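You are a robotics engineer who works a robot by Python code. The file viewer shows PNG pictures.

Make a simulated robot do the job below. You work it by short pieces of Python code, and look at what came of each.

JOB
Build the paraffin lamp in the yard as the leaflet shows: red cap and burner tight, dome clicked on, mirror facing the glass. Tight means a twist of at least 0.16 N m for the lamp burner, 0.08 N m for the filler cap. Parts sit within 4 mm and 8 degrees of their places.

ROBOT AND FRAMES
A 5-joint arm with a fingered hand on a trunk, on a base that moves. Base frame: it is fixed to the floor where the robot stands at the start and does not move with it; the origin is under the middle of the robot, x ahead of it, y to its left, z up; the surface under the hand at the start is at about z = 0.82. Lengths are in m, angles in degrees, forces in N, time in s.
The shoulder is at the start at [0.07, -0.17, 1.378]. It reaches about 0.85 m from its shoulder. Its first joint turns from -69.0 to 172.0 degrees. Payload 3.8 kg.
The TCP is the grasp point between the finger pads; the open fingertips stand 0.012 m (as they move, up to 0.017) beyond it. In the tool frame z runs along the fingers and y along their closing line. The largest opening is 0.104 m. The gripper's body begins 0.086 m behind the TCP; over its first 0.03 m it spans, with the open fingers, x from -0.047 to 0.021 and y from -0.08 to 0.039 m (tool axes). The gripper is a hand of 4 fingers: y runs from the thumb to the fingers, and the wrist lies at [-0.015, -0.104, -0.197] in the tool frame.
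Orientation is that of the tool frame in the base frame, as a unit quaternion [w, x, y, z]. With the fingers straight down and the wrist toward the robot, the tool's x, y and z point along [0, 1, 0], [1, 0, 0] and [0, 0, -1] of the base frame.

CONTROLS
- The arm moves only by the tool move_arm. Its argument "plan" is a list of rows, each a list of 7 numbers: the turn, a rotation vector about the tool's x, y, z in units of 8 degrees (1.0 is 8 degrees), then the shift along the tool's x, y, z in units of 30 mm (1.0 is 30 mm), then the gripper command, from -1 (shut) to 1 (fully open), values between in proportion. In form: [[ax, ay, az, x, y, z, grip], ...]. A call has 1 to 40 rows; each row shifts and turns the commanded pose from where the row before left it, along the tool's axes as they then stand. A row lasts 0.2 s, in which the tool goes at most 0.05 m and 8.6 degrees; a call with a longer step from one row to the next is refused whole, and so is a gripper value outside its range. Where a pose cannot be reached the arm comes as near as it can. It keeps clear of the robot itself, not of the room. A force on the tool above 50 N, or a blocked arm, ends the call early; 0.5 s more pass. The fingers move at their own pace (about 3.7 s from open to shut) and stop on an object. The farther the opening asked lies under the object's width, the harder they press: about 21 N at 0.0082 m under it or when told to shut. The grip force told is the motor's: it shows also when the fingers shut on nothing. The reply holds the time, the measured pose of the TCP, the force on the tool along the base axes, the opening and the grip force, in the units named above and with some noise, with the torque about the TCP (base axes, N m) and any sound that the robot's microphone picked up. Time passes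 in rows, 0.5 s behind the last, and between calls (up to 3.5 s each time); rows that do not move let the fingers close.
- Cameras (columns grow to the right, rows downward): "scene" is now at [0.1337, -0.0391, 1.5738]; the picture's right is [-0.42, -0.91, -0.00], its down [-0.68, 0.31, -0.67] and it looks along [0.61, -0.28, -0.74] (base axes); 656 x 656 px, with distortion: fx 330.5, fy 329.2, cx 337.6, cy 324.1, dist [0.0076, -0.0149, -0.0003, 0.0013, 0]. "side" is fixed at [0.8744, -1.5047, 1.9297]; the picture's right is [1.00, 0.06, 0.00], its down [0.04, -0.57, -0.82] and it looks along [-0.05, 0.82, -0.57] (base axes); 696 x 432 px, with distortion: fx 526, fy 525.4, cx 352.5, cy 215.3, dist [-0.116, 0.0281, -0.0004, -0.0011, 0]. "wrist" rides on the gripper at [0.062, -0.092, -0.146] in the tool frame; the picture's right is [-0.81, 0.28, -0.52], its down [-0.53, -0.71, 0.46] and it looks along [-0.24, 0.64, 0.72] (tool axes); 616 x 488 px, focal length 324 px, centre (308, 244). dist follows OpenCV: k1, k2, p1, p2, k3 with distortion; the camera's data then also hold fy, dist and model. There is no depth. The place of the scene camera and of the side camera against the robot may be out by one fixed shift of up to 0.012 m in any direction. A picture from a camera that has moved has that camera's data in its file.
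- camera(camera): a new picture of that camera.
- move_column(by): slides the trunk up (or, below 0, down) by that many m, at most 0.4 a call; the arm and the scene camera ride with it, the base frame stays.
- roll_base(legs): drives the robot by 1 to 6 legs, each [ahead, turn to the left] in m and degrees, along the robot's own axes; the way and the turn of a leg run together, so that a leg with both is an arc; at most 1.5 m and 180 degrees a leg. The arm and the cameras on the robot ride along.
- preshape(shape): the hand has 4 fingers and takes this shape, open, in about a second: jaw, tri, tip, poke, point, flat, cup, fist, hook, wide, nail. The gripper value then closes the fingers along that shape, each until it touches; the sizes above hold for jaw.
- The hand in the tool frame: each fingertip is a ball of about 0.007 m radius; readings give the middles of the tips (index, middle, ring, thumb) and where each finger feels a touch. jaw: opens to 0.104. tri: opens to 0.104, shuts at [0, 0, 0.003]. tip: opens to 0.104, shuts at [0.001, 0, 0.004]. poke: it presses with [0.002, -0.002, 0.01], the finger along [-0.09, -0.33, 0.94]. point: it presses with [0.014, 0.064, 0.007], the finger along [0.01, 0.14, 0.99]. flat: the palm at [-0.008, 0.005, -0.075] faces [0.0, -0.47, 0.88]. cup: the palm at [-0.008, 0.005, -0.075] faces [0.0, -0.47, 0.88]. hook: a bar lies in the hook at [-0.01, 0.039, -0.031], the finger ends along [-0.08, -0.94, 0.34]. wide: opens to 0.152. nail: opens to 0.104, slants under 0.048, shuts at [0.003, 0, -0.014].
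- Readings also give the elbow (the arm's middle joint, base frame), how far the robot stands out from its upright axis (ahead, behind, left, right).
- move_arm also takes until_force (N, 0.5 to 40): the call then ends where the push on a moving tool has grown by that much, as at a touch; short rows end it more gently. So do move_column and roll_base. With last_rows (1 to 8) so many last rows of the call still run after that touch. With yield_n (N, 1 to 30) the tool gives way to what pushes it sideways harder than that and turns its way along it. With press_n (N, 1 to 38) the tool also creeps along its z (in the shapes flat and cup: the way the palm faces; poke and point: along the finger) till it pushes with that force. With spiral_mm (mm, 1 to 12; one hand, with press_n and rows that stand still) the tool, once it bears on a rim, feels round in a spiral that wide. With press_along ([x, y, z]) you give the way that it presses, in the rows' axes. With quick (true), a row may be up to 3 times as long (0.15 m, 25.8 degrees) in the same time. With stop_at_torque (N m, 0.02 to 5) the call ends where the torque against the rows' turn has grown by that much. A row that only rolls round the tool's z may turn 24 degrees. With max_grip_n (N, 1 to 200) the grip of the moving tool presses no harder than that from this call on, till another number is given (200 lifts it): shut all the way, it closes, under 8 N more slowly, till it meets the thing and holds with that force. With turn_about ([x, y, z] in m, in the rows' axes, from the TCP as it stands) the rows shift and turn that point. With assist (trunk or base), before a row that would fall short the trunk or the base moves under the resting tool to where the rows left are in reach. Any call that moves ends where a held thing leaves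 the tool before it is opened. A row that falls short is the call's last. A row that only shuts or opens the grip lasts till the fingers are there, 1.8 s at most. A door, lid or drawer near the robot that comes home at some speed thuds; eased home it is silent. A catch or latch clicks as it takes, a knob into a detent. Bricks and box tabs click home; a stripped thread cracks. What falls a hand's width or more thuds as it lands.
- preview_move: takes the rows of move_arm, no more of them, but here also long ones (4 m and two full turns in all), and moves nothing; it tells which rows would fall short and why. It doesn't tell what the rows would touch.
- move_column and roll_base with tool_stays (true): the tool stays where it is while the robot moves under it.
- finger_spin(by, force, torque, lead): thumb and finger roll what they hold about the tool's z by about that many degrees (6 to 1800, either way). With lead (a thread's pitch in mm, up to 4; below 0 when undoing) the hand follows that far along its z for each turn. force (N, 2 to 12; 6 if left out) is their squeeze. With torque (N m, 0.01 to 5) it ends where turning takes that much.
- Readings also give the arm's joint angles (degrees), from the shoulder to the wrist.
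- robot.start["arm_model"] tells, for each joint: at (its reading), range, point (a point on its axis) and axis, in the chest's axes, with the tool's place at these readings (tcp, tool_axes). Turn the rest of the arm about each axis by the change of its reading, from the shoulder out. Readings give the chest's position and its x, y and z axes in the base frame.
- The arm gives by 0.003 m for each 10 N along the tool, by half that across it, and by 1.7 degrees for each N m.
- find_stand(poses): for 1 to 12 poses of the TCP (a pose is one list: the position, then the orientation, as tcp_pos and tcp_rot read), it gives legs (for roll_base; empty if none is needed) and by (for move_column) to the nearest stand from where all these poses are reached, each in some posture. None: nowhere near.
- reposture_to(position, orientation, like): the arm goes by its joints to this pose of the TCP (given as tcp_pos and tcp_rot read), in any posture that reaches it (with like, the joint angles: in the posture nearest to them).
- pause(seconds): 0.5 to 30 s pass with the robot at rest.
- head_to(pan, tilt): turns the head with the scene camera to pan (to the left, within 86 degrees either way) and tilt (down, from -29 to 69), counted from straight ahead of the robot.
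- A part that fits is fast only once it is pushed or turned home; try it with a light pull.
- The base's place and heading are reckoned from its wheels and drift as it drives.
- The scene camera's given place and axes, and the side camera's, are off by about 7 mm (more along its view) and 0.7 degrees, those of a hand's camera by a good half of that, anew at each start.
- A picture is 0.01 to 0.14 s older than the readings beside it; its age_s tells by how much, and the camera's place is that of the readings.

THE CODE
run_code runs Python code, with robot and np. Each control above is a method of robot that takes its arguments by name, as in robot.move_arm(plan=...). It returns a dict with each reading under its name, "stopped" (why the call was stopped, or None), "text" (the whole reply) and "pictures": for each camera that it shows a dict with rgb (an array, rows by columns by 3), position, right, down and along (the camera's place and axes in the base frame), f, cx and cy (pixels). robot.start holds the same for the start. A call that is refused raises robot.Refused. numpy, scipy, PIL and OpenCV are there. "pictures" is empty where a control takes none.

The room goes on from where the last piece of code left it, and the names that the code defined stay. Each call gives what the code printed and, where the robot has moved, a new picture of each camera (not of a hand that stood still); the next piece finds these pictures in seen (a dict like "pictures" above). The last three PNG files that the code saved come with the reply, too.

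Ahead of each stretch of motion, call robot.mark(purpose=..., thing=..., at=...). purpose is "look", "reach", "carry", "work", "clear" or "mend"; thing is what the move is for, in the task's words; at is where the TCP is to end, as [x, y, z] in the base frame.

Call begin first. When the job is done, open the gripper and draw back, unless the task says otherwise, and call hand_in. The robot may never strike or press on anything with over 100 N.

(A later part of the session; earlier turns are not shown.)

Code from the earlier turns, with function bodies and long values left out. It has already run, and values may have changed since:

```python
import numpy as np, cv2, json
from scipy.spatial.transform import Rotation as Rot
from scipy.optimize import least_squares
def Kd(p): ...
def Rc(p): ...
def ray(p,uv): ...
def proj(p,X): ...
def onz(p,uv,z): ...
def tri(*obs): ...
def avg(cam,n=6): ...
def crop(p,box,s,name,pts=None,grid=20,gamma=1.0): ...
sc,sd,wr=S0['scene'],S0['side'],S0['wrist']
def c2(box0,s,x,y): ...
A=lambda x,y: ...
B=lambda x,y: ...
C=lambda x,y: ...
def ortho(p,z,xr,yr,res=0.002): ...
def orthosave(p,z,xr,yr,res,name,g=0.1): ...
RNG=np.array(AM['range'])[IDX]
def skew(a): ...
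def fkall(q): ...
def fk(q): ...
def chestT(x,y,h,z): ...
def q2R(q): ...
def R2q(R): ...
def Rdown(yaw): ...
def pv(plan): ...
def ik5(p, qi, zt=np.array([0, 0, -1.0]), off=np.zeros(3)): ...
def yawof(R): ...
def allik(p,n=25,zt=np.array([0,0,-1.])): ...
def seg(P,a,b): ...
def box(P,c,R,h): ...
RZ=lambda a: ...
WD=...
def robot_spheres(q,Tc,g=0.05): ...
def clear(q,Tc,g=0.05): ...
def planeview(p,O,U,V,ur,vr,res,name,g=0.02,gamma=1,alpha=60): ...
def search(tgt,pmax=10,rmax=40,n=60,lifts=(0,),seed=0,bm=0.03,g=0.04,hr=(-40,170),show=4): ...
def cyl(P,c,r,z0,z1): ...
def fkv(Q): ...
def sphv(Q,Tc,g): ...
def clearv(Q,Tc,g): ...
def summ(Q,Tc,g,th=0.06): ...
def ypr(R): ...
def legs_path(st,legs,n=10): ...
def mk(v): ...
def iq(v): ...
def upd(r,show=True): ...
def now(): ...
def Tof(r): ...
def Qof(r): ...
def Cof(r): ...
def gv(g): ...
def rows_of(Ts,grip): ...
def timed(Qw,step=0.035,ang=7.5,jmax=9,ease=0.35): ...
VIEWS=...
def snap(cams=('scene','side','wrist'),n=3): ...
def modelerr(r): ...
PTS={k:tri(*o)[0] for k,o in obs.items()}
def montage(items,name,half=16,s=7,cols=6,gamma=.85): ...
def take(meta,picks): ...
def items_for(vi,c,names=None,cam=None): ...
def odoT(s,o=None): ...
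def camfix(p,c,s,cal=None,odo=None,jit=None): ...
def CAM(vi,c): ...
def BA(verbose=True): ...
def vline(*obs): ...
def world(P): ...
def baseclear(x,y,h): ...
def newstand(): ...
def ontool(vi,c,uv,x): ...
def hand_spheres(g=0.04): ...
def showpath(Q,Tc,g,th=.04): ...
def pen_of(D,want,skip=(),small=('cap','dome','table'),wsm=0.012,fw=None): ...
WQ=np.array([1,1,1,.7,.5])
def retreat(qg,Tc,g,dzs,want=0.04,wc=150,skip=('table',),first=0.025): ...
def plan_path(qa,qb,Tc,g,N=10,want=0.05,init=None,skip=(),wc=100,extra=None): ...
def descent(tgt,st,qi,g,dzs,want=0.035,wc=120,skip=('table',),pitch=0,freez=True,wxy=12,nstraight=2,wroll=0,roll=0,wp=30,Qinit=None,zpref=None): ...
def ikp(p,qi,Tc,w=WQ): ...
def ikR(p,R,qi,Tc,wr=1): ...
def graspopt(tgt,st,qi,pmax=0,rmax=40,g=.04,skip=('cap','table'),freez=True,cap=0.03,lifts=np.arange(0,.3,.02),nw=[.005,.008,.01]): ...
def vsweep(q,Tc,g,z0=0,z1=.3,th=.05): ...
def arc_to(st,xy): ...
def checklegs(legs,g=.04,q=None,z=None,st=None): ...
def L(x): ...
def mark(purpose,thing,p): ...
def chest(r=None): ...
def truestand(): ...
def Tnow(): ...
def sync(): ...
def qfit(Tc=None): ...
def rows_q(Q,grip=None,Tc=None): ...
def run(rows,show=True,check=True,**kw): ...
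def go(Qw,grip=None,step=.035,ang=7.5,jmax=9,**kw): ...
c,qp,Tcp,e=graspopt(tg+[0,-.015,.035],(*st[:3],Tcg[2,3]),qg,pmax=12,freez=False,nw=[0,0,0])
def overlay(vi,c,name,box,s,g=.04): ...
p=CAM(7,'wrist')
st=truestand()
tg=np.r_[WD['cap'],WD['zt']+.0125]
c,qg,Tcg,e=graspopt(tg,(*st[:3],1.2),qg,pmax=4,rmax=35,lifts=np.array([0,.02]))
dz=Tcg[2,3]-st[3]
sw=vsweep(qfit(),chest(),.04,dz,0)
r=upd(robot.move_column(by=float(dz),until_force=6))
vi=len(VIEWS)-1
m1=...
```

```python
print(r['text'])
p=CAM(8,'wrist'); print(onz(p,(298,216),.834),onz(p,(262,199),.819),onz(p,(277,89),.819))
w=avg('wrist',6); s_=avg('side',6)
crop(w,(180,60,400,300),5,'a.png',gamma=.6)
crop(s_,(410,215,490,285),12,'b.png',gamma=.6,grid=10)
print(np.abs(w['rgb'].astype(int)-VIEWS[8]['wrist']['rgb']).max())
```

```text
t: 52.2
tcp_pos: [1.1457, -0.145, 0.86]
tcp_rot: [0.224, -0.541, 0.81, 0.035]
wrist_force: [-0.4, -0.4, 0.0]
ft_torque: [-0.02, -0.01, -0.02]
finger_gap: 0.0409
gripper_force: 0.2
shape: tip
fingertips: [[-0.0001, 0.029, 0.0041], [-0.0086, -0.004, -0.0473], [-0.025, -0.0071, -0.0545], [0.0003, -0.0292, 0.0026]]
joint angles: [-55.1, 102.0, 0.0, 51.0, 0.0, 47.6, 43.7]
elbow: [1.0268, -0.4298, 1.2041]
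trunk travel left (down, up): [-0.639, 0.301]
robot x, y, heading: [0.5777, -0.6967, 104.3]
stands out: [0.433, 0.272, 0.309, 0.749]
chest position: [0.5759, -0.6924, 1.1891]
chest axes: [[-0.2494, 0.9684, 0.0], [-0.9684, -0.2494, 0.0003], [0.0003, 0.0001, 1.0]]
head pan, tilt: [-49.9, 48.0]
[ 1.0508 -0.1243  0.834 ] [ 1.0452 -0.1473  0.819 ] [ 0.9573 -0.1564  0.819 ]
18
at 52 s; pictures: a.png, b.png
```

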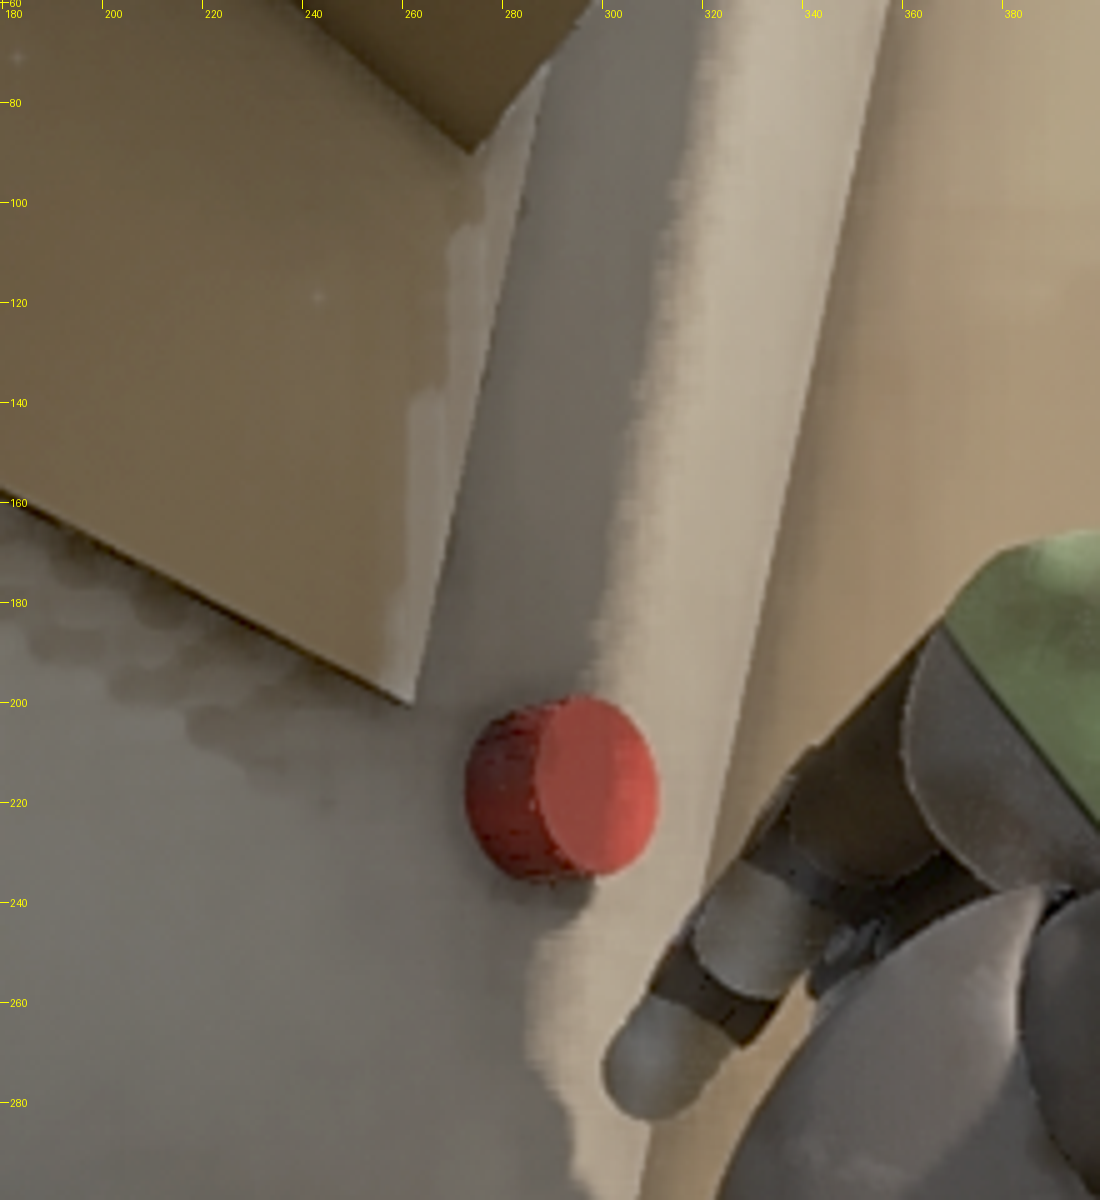

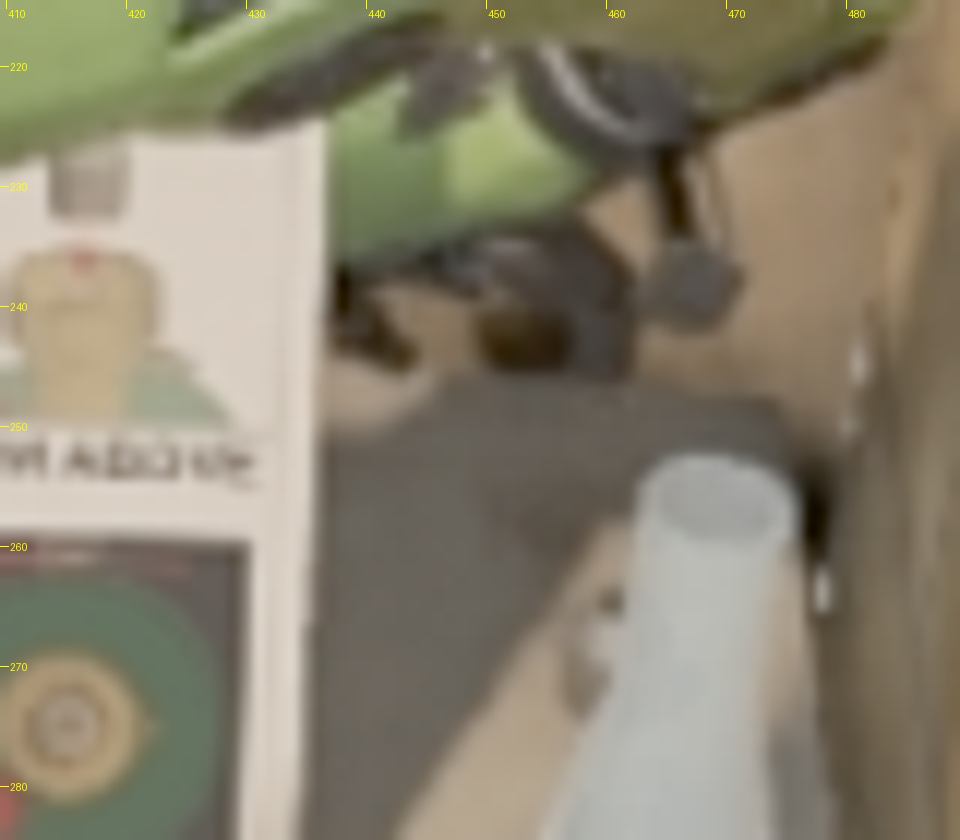

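```python
from scipy.ndimage import map_coordinates,gaussian_filter
take(m1,{1:(595,212)})
m2=montage(items_for(8,'scene',['neck','filler','sock','wick','leafBL','leafTL','leafTR','plateSW','plateSE','plateNE','tableSW','leafbase'],cam=CAM(8,'scene')),'b.png',half=22,s=5)
def circ(c,r,n=(0,0,1),N=72):
    n=np.array(n,float);n/=np.linalg.norm(n); a=np.cross([0,1,0] if abs(n[1])<.8 else [0,0,-1],n);a/=np.linalg.norm(a);b=np.cross(n,a);t=np.linspace(0,2*np.pi,N,endpoint=False)[:,None]
    return np.array(c)+r*(np.cos(t)*a+np.sin(t)*b)
def redmask(p,box):
    a=np.asarray(p['rgb']).astype(float); m=(a[...,0]-np.maximum(a[...,1],a[...,2]))/(a[...,0]+8)
    s=4; mm=cv2.resize(m[box[1]:box[3],box[0]:box[2]],None,fx=s,fy=s,interpolation=cv2.INTER_CUBIC)>0.42
    cs,_=cv2.findContours(mm.astype('uint8'),cv2.RETR_EXTERNAL,cv2.CHAIN_APPROX_NONE); c=max(cs,key=cv2.contourArea)[:,0,:]
    return (c+.5)/s-.5+box[:2]
def hulldist(uv,pts):
    h=uv[cv2.convexHull(uv.astype('float32'),returnPoints=False)[:,0]]; e=np.roll(h,-1,0)-h; n=np.c_[e[:,1],-e[:,0]]; n/=np.linalg.norm(n,axis=1)[:,None]+1e-12
    n*=np.sign(((h-h.mean(0))*n).sum(1))[:,None]
    return (pts@n.T-(h*n).sum(1)).max(1)
p=CAM(8,'wrist'); E=redmask(w,(260,185,322,250))[::4]; zt=WD['zt']
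f=lambda v:np.r_[circ([v[0],v[1],zt],v[2]),circ([v[0],v[1],zt+v[3]],v[2])]
s=least_squares(lambda v:hulldist(proj(p,f(v)),E),[1.051,-.124,.013,.016],x_scale=.001); print(s.x,zt,np.abs(s.fun).mean())
crop(w,(260,185,330,250),12,'a.png',pts=proj(p,f(s.x)),gamma=.7)
CAPXY=s.x[:2]
```

```text
[ 1.0496 -0.1209  0.0127  0.0145] 0.8174673271973975 0.3347180984174928
at 52 s; pictures: b.png, a.png
```

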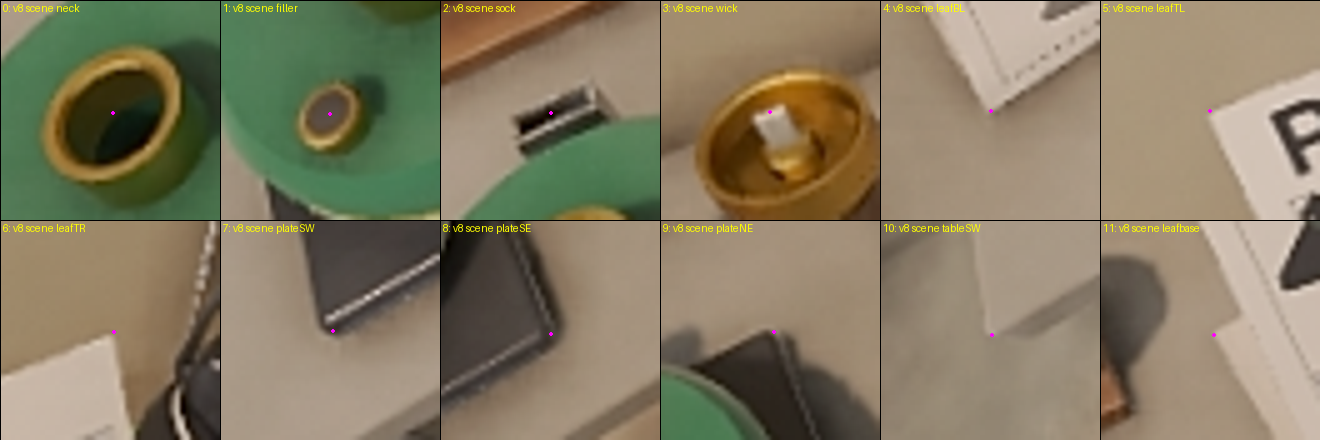

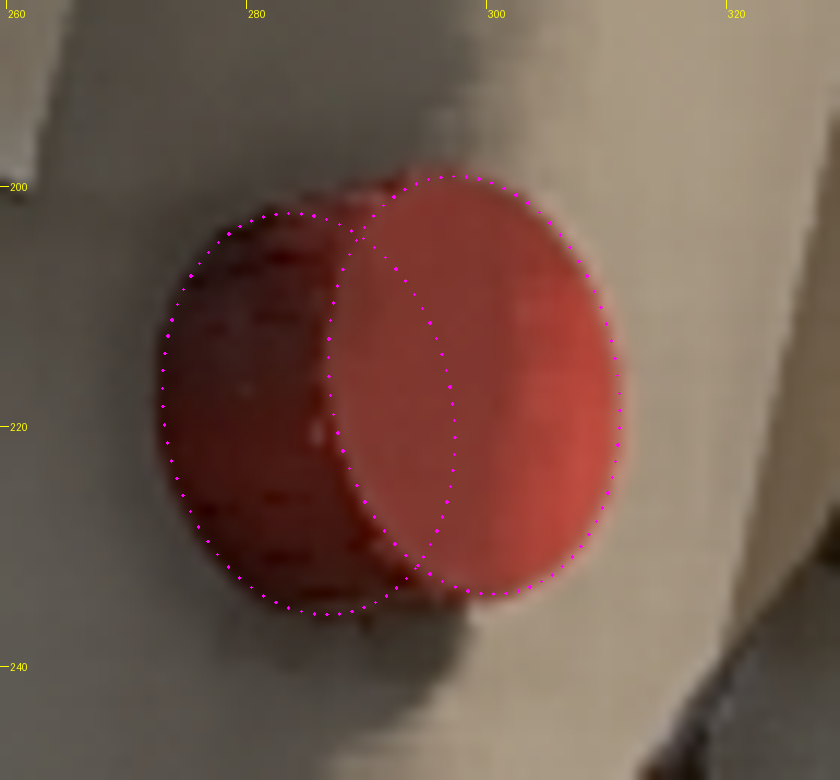

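```python
take(m2,{0:(112,113),1:(329,114),3:(768,113),4:(990,113),5:(1209,113),6:(113,334),11:(1212,334)})
BA(['dome','glassTop','leafTR','tableNE','filler','neck']); WD['cap']=None; sync()
p=CAM(8,'wrist'); zt=WD['zt']
s=least_squares(lambda v:hulldist(proj(p,f(v)),E),[1.051,-.124,.013,.016],x_scale=.001); print(s.x,zt); WD['cap']=s.x[:2]
st=truestand(); tg=np.r_[WD['cap'],zt+.0125]; print(st,Tnow()[:3,3])
for fz in (False,True):
  for rm in (0,8,15,22,30):
    c,qg,Tcg,e=graspopt(tg,st,qfit(),pmax=2,rmax=rm+.01,lifts=np.array([0,.02]),freez=fz); print(fz,rm,round(c,4),round(e,3),Tcg[2,3].round(3),qg.round(0),ypr(Tcg@fk(qg)),summ(qg,Tcg,.04,.04))
```

```text
scene [ 0.4  7.5 -8.8] [ 0.09  0.4  -0.1 ] +- [0.9 2.5 2.5] [0.05 0.05 0.05]
side [-0.5 -2.6 -5.4] [-0.56  0.07 -0.22] +- [3.3 4.2 3.3] [0.13 0.11 0.08]
wrist [ 3.3 -2.9 -8.1] [0.2  0.02 0.28] +- [0.6 0.6 0.5] [0.06 0.05 0.05]
shift [ 3.8 -3.7  1.8] [] +- [0.7 0.6 3.6] []
odo 1 [-17.2   1.1] 0.29 +- [1.4 1.8 2. ]
odo 2 [-17.7   2.2] 1.11 +- [1.4 1.2 1. ]
neck [ 0.5028 -0.3175  0.9201] [0.6 0.6 0.9]
filler [ 0.4727 -0.3498  0.9054] [0.6 0.7 1. ]
dome [ 1.1457 -0.2251  0.8515] [1.4 0.8 1.4]
glassTop [ 1.1389 -0.3458  0.984 ] [1.5 0.9 1. ]
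tableNE [ 1.2087 -0.0913  0.8173] [1.7 0.8 1.4]
leafTR [ 1.0494 -0.1924  1.0855] [1.2 0.7 0.8]
rms 0.46 [(0, 'side', 'gauge', array([ 0.3, -1.2])), (4, 'side', 'tip0', array([-0.8,  1.3]))]
[ 1.0494 -0.1206  0.0127  0.0145] 0.8169403093009991
[  0.5586  -0.6914 105.5558   1.1875] [ 1.1172 -0.1319  0.86  ]
False 0 -0.0195 0.0 1.187 [-55. 104.  65.  26. 103.] [106.7  -2.    0. ] {'leaf': (-0.009, 0, 23), 'prop': (0.02, 0, 23), 'nwall': (-0.01, 0, 15), 'cap': (0.007, 0, 22), 'table': (0.001, 0, 8)}
False 8 -0.0119 0.0 1.187 [-54. 102.  65.  24. 118.] [92.9 -2.   8. ] {'leaf': (-0.002, 0, 23), 'prop': (0.018, 0, 23), 'nwall': (-0.005, 0, 15), 'cap': (0.007, 0, 22), 'table': (0.001, 0, 8)}
False 15 -0.0176 0.0 1.187 [-48.  97.  67.  28.  69.] [131.4   2.  -15. ] {'leaf': (-0.018, 0, 23), 'prop': (0.04, 0, 4), 'nwall': (0.005, 0, 15), 'cap': (0.007, 0, 22), 'table': (0.001, 0, 22)}
False 22 -0.0119 0.0 1.187 [-49.  98.  67.  31.  54.] [144.9  -2.  -22. ] {'leaf': (-0.012, 0, 23), 'prop': (0.027, 0, 5), 'nwall': (0.009, 0, 17), 'cap': (0.007, 0, 22), 'table': (0.001, 0, 8)}
False 30 0.0061 0.0 1.187 [-44.  92.  67.  33.  39.] [152.9   0.6 -30. ] {'leaf': (0.006, 0, 23), 'prop': (0.017, 0, 5), 'nwall': (0.018, 0, 17), 'glass': (0.039, 0, 38), 'cap': (0.007, 0, 22), 'table': (0.001, 0, 22)}
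True 0 -0.0108 0.0 1.133 [-50. 103.  55.  48.  87.] [127.   2.  -0.] {'leaf': (-0.011, 0, 23), 'nwall': (-0.011, 0, 15), 'cap': (0.007, 0, 22), 'table': (0.0, 0, 22)}
True 8 0.0009 0.0 1.031 [-49. 110.  40.  79.  63.] [160.9   2.   -8. ] {'leaf': (0.001, 0, 36), 'nwall': (0.001, 0, 17), 'ewall': (0.029, 0, 0), 'cap': (0.007, 0, 22), 'table': (0.001, 0, 22)}
True 15 0.0083 0.0 1.052 [-49. 109.  42.  77.  50.] [170.2   1.  -15. ] {'leaf': (0.008, 0, 36), 'prop': (0.034, 0, 5), 'nwall': (0.008, 0, 17), 'ewall': (0.029, 0, 0), 'cap': (0.007, 0, 22), 'table': (0.001, 0, 22)}
True 22 0.0166 0.0 1.052 [-47. 107.  43.  78.  39.] [177.5   1.5 -22. ] {'leaf': (0.017, 0, 37), 'prop': (0.035, 0, 5), 'nwall': (0.017, 0, 17), 'ewall': (0.022, 0, 0), 'cap': (0.007, 0, 22), 'table': (0.001, 0, 22)}
True 30 0.0253 0.0 1.095 [-46. 102.  50.  69.  28.] [-179.2   -1.1  -30. ] {'leaf': (0.025, 0, 37), 'prop': (0.033, 0, 6), 'nwall': (0.025, 0, 17), 'ewall': (0.025, 0, 0), 'cap': (0.007, 0, 22), 'table': (0.002, 0, 8)}
at 52 s; pictures: none, as the robot has not moved
```

```python
for pm,rm in ((2,34),(2,38),(2,45),(5,35),(5,40)):
    c,qg,Tcg,e=graspopt(tg,st,[-44,92,67,33,35],pmax=pm,rmax=rm,lifts=np.array([0,.02]),freez=False); print(pm,rm,round(c,4),round(e,3),qg.round(0),ypr(Tcg@fk(qg)),summ(qg,Tcg,.04,.045))
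c,qg,Tcg,e=graspopt(tg,st,[-44,92,67,33,35],pmax=2,rmax=38,lifts=np.array([0,.02]),freez=False)
Tc=chest(); Rg=(Tc@fk(qg))[:3,:3]
def ikc(p,qi,Tc,g,Rp=None,want=.03,wr=3,skip=('table','cap'),wp=0):
    def f(q):
        D,T=clearv(q,Tc,g);T=T[0]
        return np.r_[(T[:3,3]-p)*2000,(q-qi)*WQ/40,150*pen_of(D,want,skip)[0],wr*Rot.from_matrix(T[:3,:3]@Rp.T).as_rotvec() if Rp is not None else [],wp*T[2,1]]
    return least_squares(f,qi,bounds=(RNG[:,0]+.5,RNG[:,1]-.5)).x
q2=ikc(tg+[0,0,.012],qg,Tc,.04,Rg,wp=15); q1=ikc(tg+[0.003,-.003,.028],q2,Tc,.04,Rg,wp=5); q0_=ikc(tg+[0.025,-.008,.036],q1,Tc,.04,Rg)
Qw=[qfit(),q0_,q1,q2,qg]; showpath(Qw,Tc,.04); print(summ(timed(Qw,.003),Tc,.04))
```

```text
2 34 0.0094 0.0 [-42.  90.  67.  34.  35.] [154.3   2.  -32.1] {'leaf': (0.01, 0, 0), 'prop': (0.017, 0, 5), 'nwall': (0.02, 0, 17), 'glass': (0.029, 0, 38), 'cap': (0.007, 0, 22), 'table': (0.001, 0, 22)}
2 38 0.0094 0.0 [-42.  90.  67.  34.  35.] [154.3   2.  -32.1] {'leaf': (0.01, 0, 0), 'prop': (0.017, 0, 5), 'nwall': (0.02, 0, 17), 'glass': (0.029, 0, 38), 'cap': (0.007, 0, 22), 'table': (0.001, 0, 22)}
2 45 0.0094 0.0 [-42.  90.  67.  34.  35.] [154.3   2.  -32.1] {'leaf': (0.01, 0, 0), 'prop': (0.017, 0, 5), 'nwall': (0.02, 0, 17), 'glass': (0.029, 0, 38), 'cap': (0.007, 0, 22), 'table': (0.001, 0, 22)}
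5 35 0.0112 0.0 [-39.  86.  66.  36.  31.] [155.6   5.  -35. ] {'leaf': (0.016, 0, 23), 'prop': (0.018, 0, 5), 'nwall': (0.024, 0, 17), 'glass': (0.012, 0, 38), 'cap': (0.007, 0, 22), 'table': (-0.001, 0, 22)}
5 40 0.0112 0.0 [-38.  86.  65.  37.  31.] [155.9   5.  -35.3] {'leaf': (0.016, 0, 23), 'prop': (0.018, 0, 5), 'nwall': (0.025, 0, 17), 'glass': (0.011, 0, 38), 'cap': (0.007, 0, 22), 'table': (-0.001, 0, 22)}
[-55. 102.  51.  48.  44.] [ 1.117 -0.132  0.86 ] [156.3 -10.7 -23.7] {'nwall': (0.017, 17), 'ewall': (0.023, 0), 'glass': (0.03, 23), 'cap': (0.026, 7), 'table': (0.027, 8)}
[-50.  99.  55.  53.  29.] [ 1.074 -0.129  0.865] [171.4  -6.8 -29.3] {'leaf': (0.034, 1), 'nwall': (0.028, 17), 'ewall': (0.032, 0), 'glass': (0.029, 23), 'cap': (0.017, 8), 'table': (0.035, 8)}
[-45.  95.  60.  49.  28.] [ 1.052 -0.124  0.857] [168.6  -1.9 -32.5] {'leaf': (0.023, 1), 'prop': (0.025, 5), 'nwall': (0.026, 17), 'glass': (0.026, 23), 'cap': (0.014, 8), 'table': (0.029, 8)}
[-41.  89.  64.  41.  29.] [ 1.049 -0.121  0.841] [161.3   2.2 -35.2] {'leaf': (0.019, 1), 'prop': (0.02, 5), 'nwall': (0.025, 17), 'glass': (0.024, 23), 'cap': (0.007, 22), 'table': (0.013, 22)}
[-42.  90.  67.  34.  35.] [ 1.049 -0.121  0.829] [154.3   2.  -32.1] {'leaf': (0.01, 0), 'prop': (0.017, 5), 'nwall': (0.02, 17), 'glass': (0.029, 38), 'cap': (0.007, 22), 'table': (0.001, 22)}
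{'leaf': (0.01, 35, 0), 'prop': (0.017, 34, 5), 'nwall': (0.017, 0, 17), 'ewall': (0.023, 0, 0), 'glass': (0.022, 28, 23), 'dome': (0.058, 0, 21), 'cap': (0.006, 32, 22), 'table': (0.001, 35, 22)}
at 52 s; pictures: none, as the robot has not moved
```

```python
st2=st-[0,0,0,.035]
c,qg,Tcg,e=graspopt(tg,st2,[-44,92,60,45,30],pmax=1,rmax=35,lifts=np.array([0,.02,.035]),freez=False); print(round(c,4),qg.round(0),ypr(Tcg@fk(qg)),vsweep(qg,Tcg,.04,0,.035))
print(summ(timed([qfit(),qg],.003),Tc,.04))
assert c>0.017
mark('reach','red filler cap',tg)
r=go([qg],step=.02,ang=5); v=snap(('wrist',),4); vi=len(VIEWS)-1
p=CAM(vi,'wrist'); uv=proj(p,tg)[0].astype(int); bx=(uv[0]-50,uv[1]-50,uv[0]+50,uv[1]+50)
crop(v['wrist'],bx,9,'a.png',pts=proj(p,f(s.x)),gamma=.7)
```

```text
0.0232 [-43.  94.  60.  50.  29.] [167.5   1.  -33.3] {'leaf': (0.025, 3, 1), 'prop': (0.024, 0, 5), 'nwall': (0.024, 0, 17), 'ewall': (0.041, 0, 0), 'glass': (0.023, 0, 23), 'cap': (0.007, 0, 22), 'table': (0.001, 0, 22)}
{'leaf': (0.023, 25, 1), 'prop': (0.024, 25, 5), 'nwall': (0.017, 0, 17), 'ewall': (0.023, 0, 0), 'glass': (0.022, 13, 23), 'dome': (0.058, 1, 21), 'cap': (0.012, 10, 8), 'table': (0.027, 0, 8)}
{'stopped': None, 't': 53.8, 'tcp_pos': [1.078, -0.1308, 0.8635], 'wrist_force': [-0.1, -0.3, -0.7], 'ft_torque': [-0.01, 0.02, -0.01], 'finger_gap': 0.0409, 'gripper_force': 0.0, 'fingertips': [[-0.0001, 0.029, 0.0041], [-0.0086, -0.004, -0.0473], [-0.025, -0.0071, -0.0545], [0.0003, -0.0292, 0.0026]], 'joint angles': [-42.9, 94.1, 0.0, 59.8, 0.0, 49.9, 29.8], "joints allow a turn about the tool's z of": [0.0, 0.0], 'trunk travel left (down, up)': [-0.639, 0.301], 'robot x, y, heading': [0.5777, -0.6967, 104.3], 'chest position': [0.5757, -0.6932, 1.1866]} ypr [166.4   1.  -33. ]
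   map tcp [ 1.0493 -0.119   0.8635] [167.5   1.  -33. ]
view 9
at 54 s; pictures: scene, wrist, side, a.png
```

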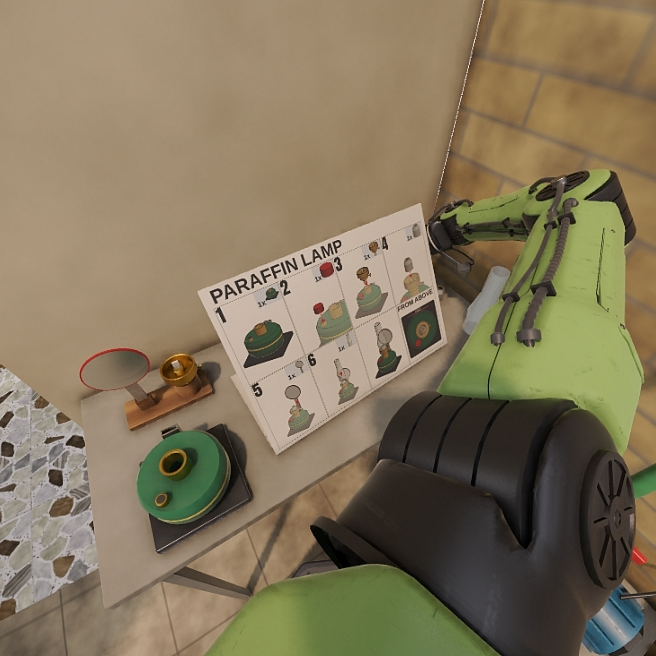

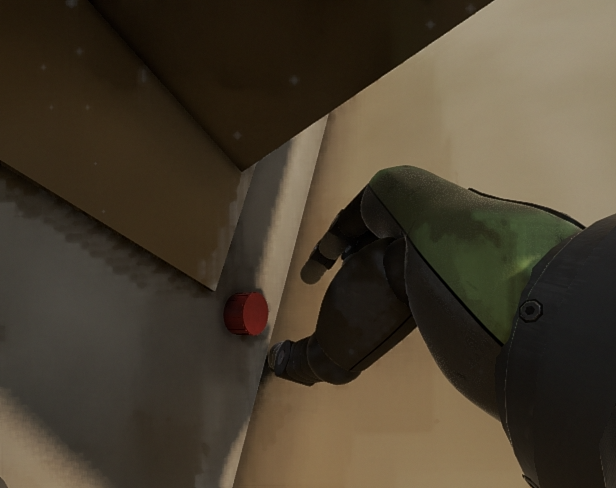

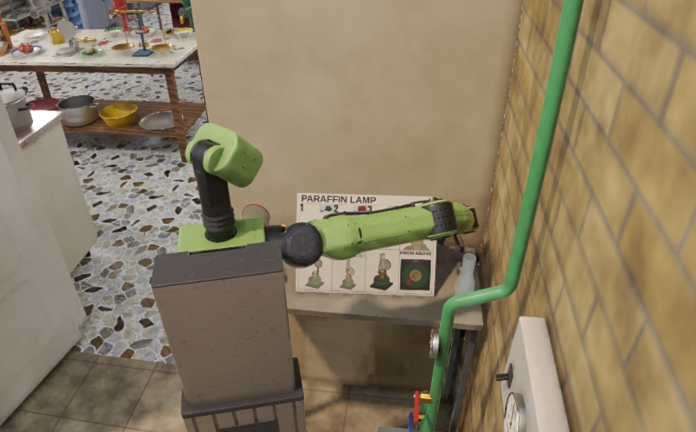

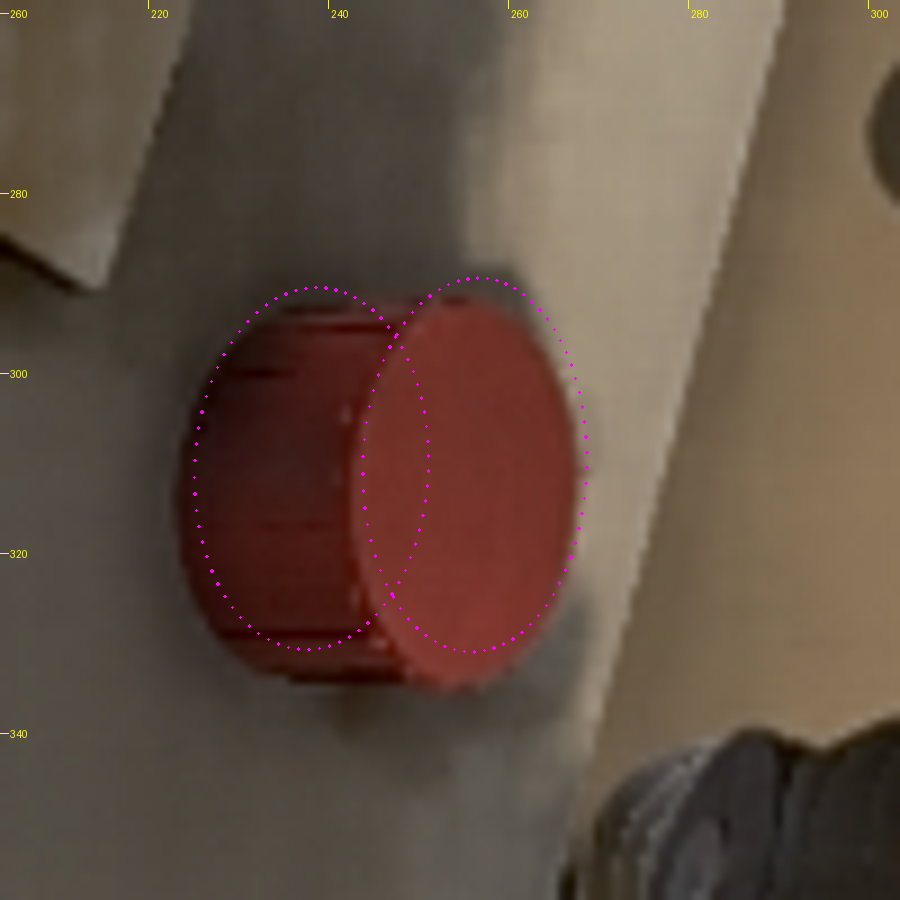

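```python
E2=redmask(v['wrist'],(215,282,272,340))[::4]
f2=lambda v:np.r_[circ([v[0],v[1],v[4]],v[2]),circ([v[0],v[1],v[4]+v[3]],v[2])]
p8,p9=CAM(8,'wrist'),CAM(9,'wrist')
s=least_squares(lambda v:np.r_[hulldist(proj(p8,f2(v)),E),hulldist(proj(p9,f2(v)),E2)],[1.051,-.124,.013,.016,zt],x_scale=.001,loss='soft_l1',f_scale=.4); print(s.x,np.abs(s.fun).mean())
print('sheet corner',tri((p8,(261.5,200)),(p9,(214.5,290.5))))
crop(v['wrist'],bx,9,'a.png',pts=np.r_[proj(p9,f2(s.x))],gamma=.7)
PTS['sheetNE']=tri((p8,(261.5,200)),(p9,(214.5,290.5)))[0]; PTS['propNE']=tri((p8,(274,90)),(p9,(241,170)))[0]
it=[]
for vi_,c in((7,'wrist'),(8,'wrist'),(9,'wrist'),(0,'scene'),(2,'scene'),(2,'wrist')): it+=items_for(vi_,c,['sheetNE','propNE'],CAM(vi_,c))
m1=montage(it,'b.png',half=11,s=10,gamma=.6)
```

```text
[ 1.0518 -0.1221  0.0129  0.0137  0.8185] 0.8988724970855135
sheet corner (array([ 1.049 , -0.1509,  0.823 ]), [array([-0.6,  0.9]), array([ 0.9, -1. ])])
at 54 s; pictures: a.png, b.png
```

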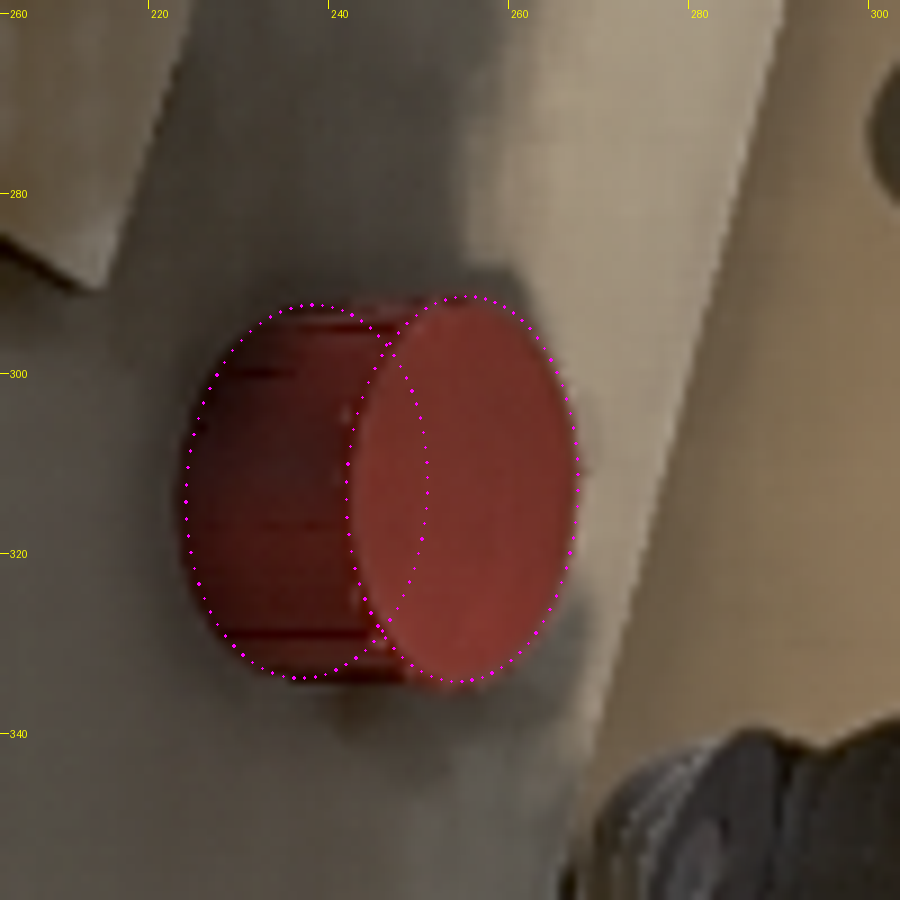

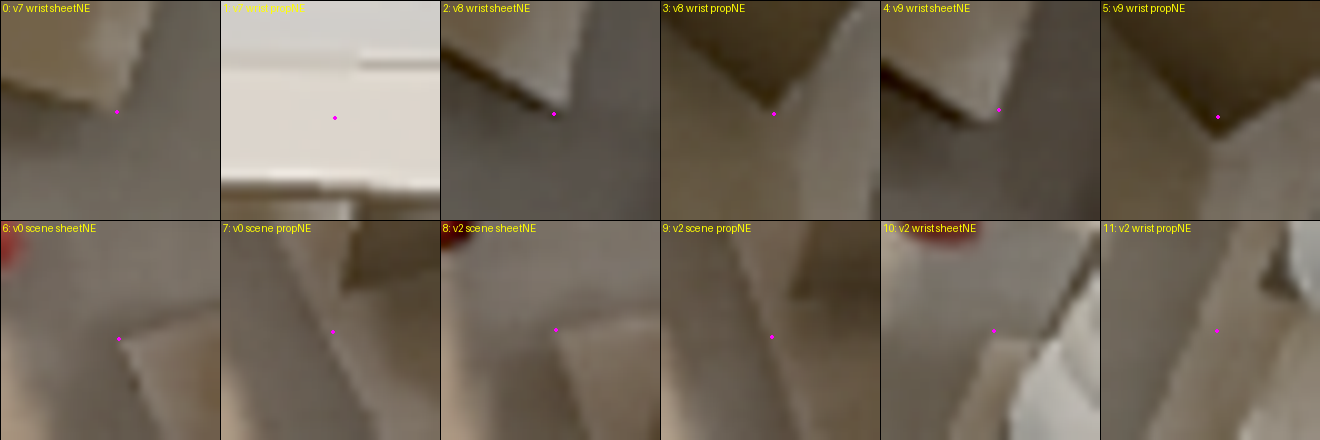

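```python
take(m1,{0:(117,108),2:(565,110),3:(771,110),4:(993,123),5:(1216,139),6:(118,341),7:(339,292),8:(552,331),9:(787,299),10:(992,339),11:(1258,291)})
BA(['sheetNE','propNE','dome','tableNE','leafbase','cap'])
p8,p9=CAM(8,'wrist'),CAM(9,'wrist')
s=least_squares(lambda v:np.r_[hulldist(proj(p8,f2(v)),E),hulldist(proj(p9,f2(v)),E2),(v[4]-.819)*5000],[1.051,-.124,.013,.016,zt],x_scale=.001,loss='soft_l1',f_scale=.4); print(s.x,np.abs(s.fun).mean())
WD['cap']=s.x[:2]; WD['zt']=zt=0.819
PINCH=np.array([0,0,.0035])
Rg=Tnow()[:3,:3]; tg=np.r_[s.x[:2],zt+.0095]-Rg@PINCH; print(tg,Tnow()[:3,3])
Tc=chest(); q1=ikc(tg+[0,0,.024],qfit(),Tc,.04,Rg,wp=30); showpath([q1],Tc,.04); print(vsweep(q1,Tc,.04,-.024,0))
r=go([q1],step=.01,ang=3)
print(Tnow()[:3,3]+Tnow()[:3,:3]@PINCH)
```

```text
scene [ 0.4  7.2 -8.6] [ 0.08  0.39 -0.1 ] +- [0.8 2.5 2.5] [0.05 0.05 0.05]
side [-0.3 -2.7 -5.5] [-0.57  0.07 -0.22] +- [3.4 4.2 3.2] [0.13 0.11 0.08]
wrist [ 3.4 -3.  -7.6] [0.18 0.01 0.27] +- [0.6 0.5 0.5] [0.05 0.05 0.04]
shift [ 3.8 -3.7  1.7] [] +- [0.6 0.6 3.5] []
odo 1 [-17.2   1. ] 0.29 +- [1.3 1.7 2. ]
odo 2 [-17.4   1.8] 1.1 +- [1.3 1.1 1. ]
leafbase [ 0.6273 -0.159   0.8224] [0.9 0.6 1.2]
cap [ 1.1208 -0.1219  0.8332] [1.3 0.8 1.3]
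dome [ 1.1461 -0.2253  0.8511] [1.3 0.7 1.2]
tableNE [ 1.209  -0.0914  0.8171] [1.4 0.8 1.3]
sheetNE [ 1.0489 -0.1503  0.8222] [1.1 0.7 0.8]
propNE [ 0.9652 -0.1619  0.8218] [1.  0.7 0.8]
rms 0.46 [(0, 'side', 'gauge', array([ 0.3, -1.2])), (4, 'side', 'tip0', array([-0.9,  1.3]))]
[ 1.0517 -0.123   0.0128  0.0138  0.819 ] 0.5251993092101744
[ 1.0513 -0.1249  0.8314] [ 1.0496 -0.1194  0.8635]
[-45.  95.  60.  48.  31.] [ 1.051 -0.125  0.855] [166.2  -0.2 -31.3] {'leaf': (0.023, 1), 'prop': (0.024, 5), 'nwall': (0.026, 17), 'glass': (0.025, 23), 'cap': (0.014, 8), 'table': (0.026, 22)}
{'leaf': (0.024, 2, 1), 'prop': (0.024, 0, 5), 'nwall': (0.026, 0, 17), 'ewall': (0.044, 0, 0), 'glass': (0.025, 0, 23), 'cap': (0.007, 0, 22), 'table': (0.002, 0, 22)}
{'stopped': None, 't': 54.9, 'tcp_pos': [1.0803, -0.1372, 0.8552], 'wrist_force': [0.0, -0.4, -0.3], 'ft_torque': [-0.01, 0.0, 0.01], 'finger_gap': 0.0409, 'gripper_force': 0.1, 'fingertips': [[-0.0001, 0.029, 0.0041], [-0.0086, -0.004, -0.0473], [-0.025, -0.0071, -0.0545], [0.0003, -0.0292, 0.0026]], 'joint angles': [-44.4, 94.4, 0.0, 60.1, 0.0, 49.0, 30.8], "joints allow a turn about the tool's z of": [0.0, 0.0], 'trunk travel left (down, up)': [-0.639, 0.301], 'robot x, y, heading': [0.5777, -0.6967, 104.3], 'chest position': [0.5758, -0.6933, 1.1866]} ypr [165.2   0.3 -31.4]
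   map tcp [ 1.052  -0.1258  0.8552] [166.3   0.3 -31.4]
[ 1.0524 -0.124   0.8522]
at 55 s; pictures: scene, wrist, side
```

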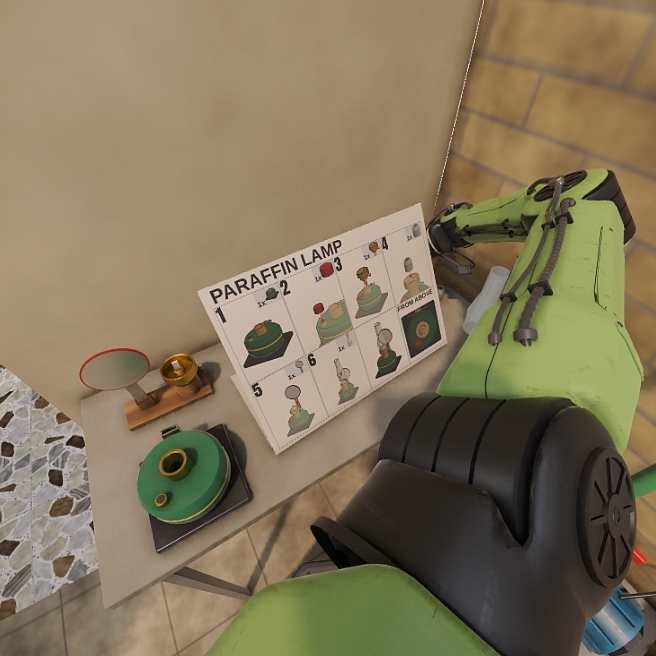

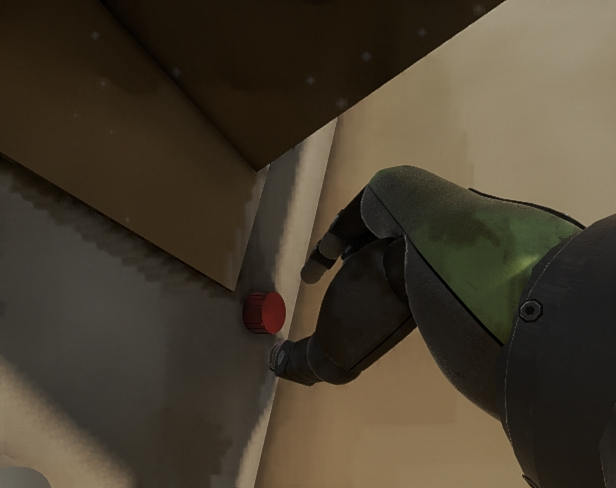

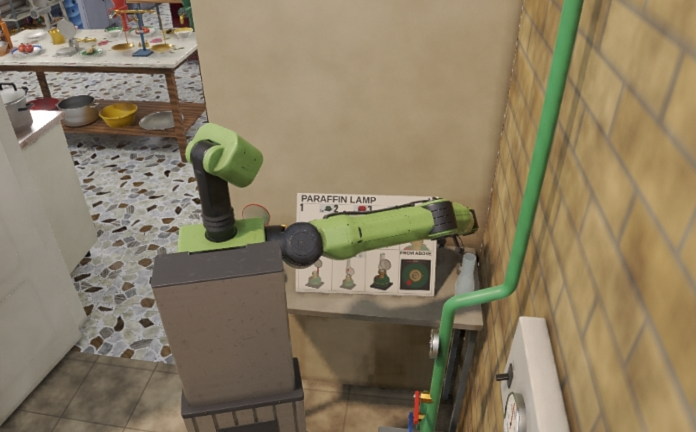

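```python
r=upd(robot.move_column(by=-0.024,until_force=3)); print(Tnow()[:3,3]+Tnow()[:3,:3]@PINCH)
v=snap(('wrist',),4); p=CAM(-1,'wrist'); T=Tnow()
crop(v['wrist'],(245,255,355,385),8,'a.png',pts=np.r_[proj(p,f2(s.x)),proj(p,np.array(r['fingertips'])@T[:3,:3].T+T[:3,3])],gamma=.6)
```

```text
{'stopped': None, 't': 56.9, 'tcp_pos': [1.0801, -0.1355, 0.8317], 'wrist_force': [-0.3, -0.5, -0.1], 'ft_torque': [0.04, -0.04, 0.03], 'finger_gap': 0.0409, 'gripper_force': 0.1, 'fingertips': [[-0.0001, 0.029, 0.0041], [-0.0086, -0.004, -0.0473], [-0.025, -0.0071, -0.0545], [0.0003, -0.0292, 0.0026]], 'joint angles': [-44.4, 94.5, 0.0, 60.3, 0.0, 48.6, 30.8], 'trunk travel left (down, up)': [-0.615, 0.325], 'robot x, y, heading': [0.5777, -0.6967, 104.3], 'chest position': [0.5747, -0.693, 1.163]} ypr [165.2   0.1 -31.4]
[ 1.0522 -0.1223  0.8287]
view 10
at 57 s; pictures: scene, wrist, side, a.png
```

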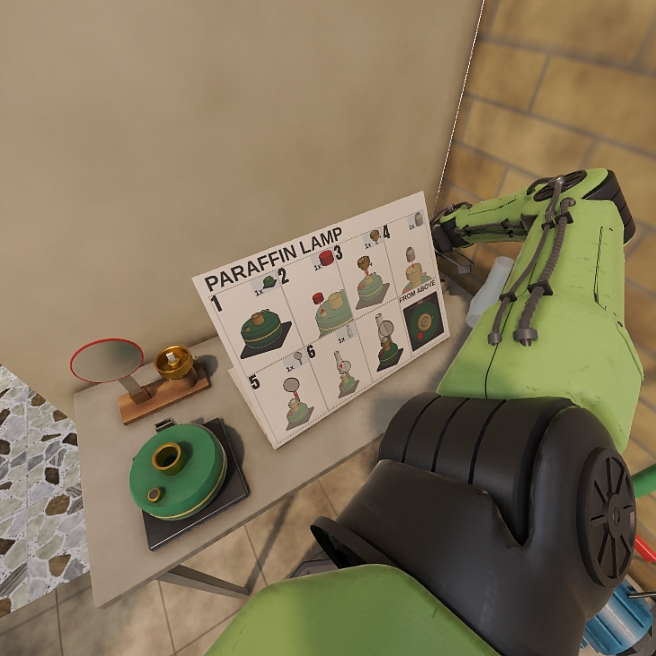

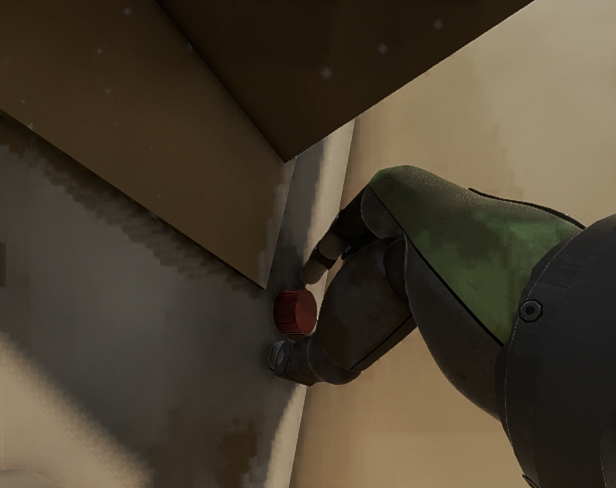

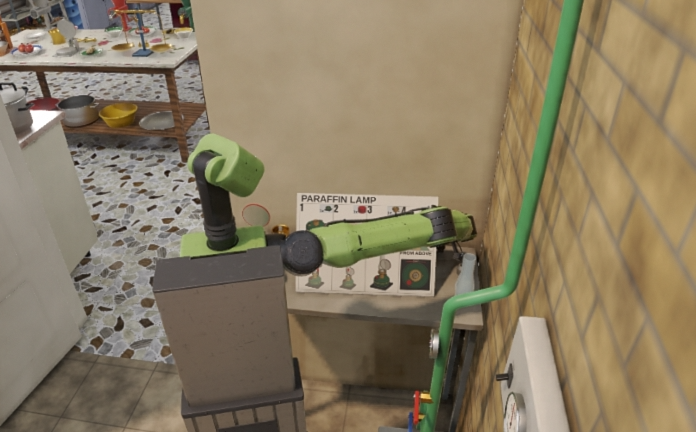

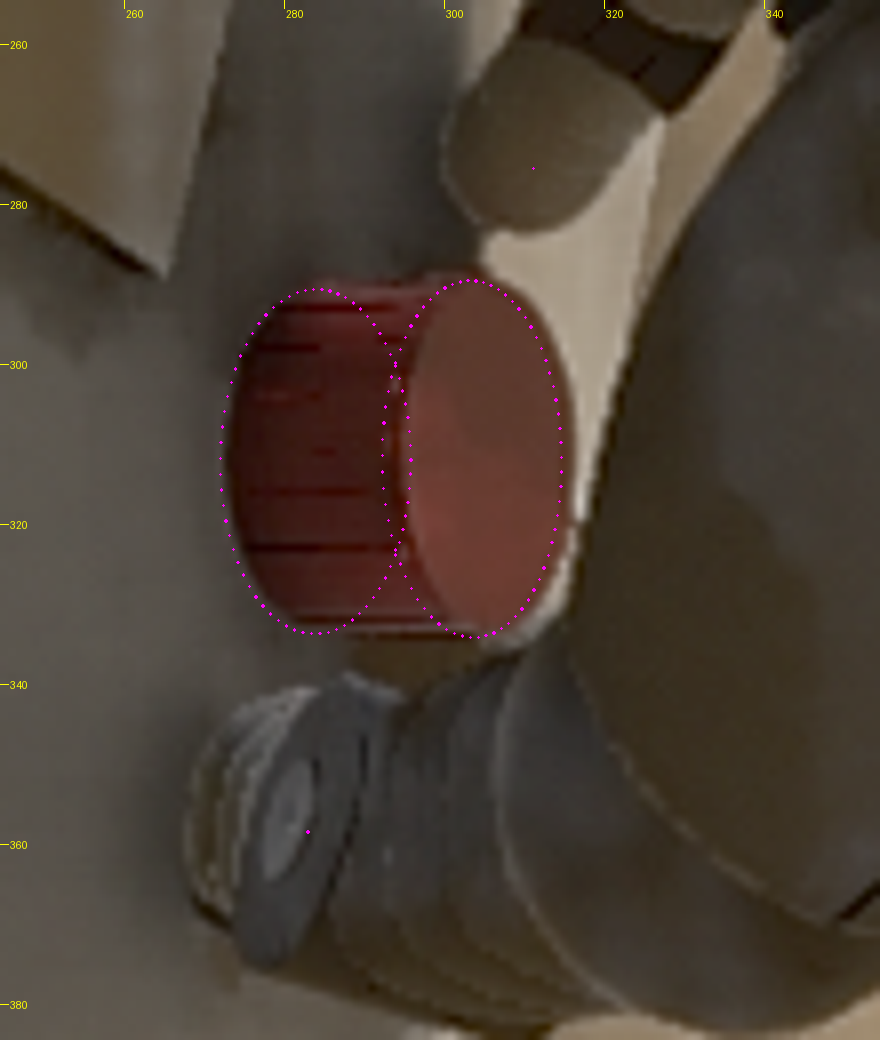

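```python
r=run([[0,0,0,0,0,0,-1]]*2,check=False,max_grip_n=8)
v=snap(('wrist',),4); p=CAM(-1,'wrist'); T=Tnow()
crop(v['wrist'],(245,255,355,385),8,'a.png',pts=np.r_[proj(p,f2(s.x)),proj(p,np.array(r['fingertips'])@T[:3,:3].T+T[:3,3])],gamma=.6)
```

```text
{'stopped': None, 't': 58.7, 'tcp_pos': [1.0803, -0.1357, 0.8315], 'wrist_force': [-0.1, 0.7, -0.1], 'mean force': [-0.09, 0.05, 0.44], 'ft_torque': [0.01, -0.01, 0.02], 'finger_gap': 0.0193, 'gripper_force': 3.9, 'fingertips': [[-0.0005, 0.0163, 0.004], [-0.0093, -0.0043, -0.0536], [-0.0249, -0.0074, -0.061], [-0.0003, -0.0188, 0.0025]], 'touch': [[0.0, 0.0124, 0.0043], None, None, [0.0001, -0.0131, 0.002]], 'joint angles': [-44.4, 94.4, 0.0, 60.3, 0.0, 48.6, 30.8], "joints allow a turn about the tool's z of": [0.0, 0.0], 'trunk travel left (down, up)': [-0.615, 0.325], 'robot x, y, heading': [0.5777, -0.6967, 104.3], 'chest position': [0.5747, -0.693, 1.163]} ypr [165.4   0.2 -31.5]
   map tcp [ 1.052  -0.1243  0.8315] [166.5   0.2 -31.5]
view 11
at 59 s; pictures: scene, wrist, side, a.png
```

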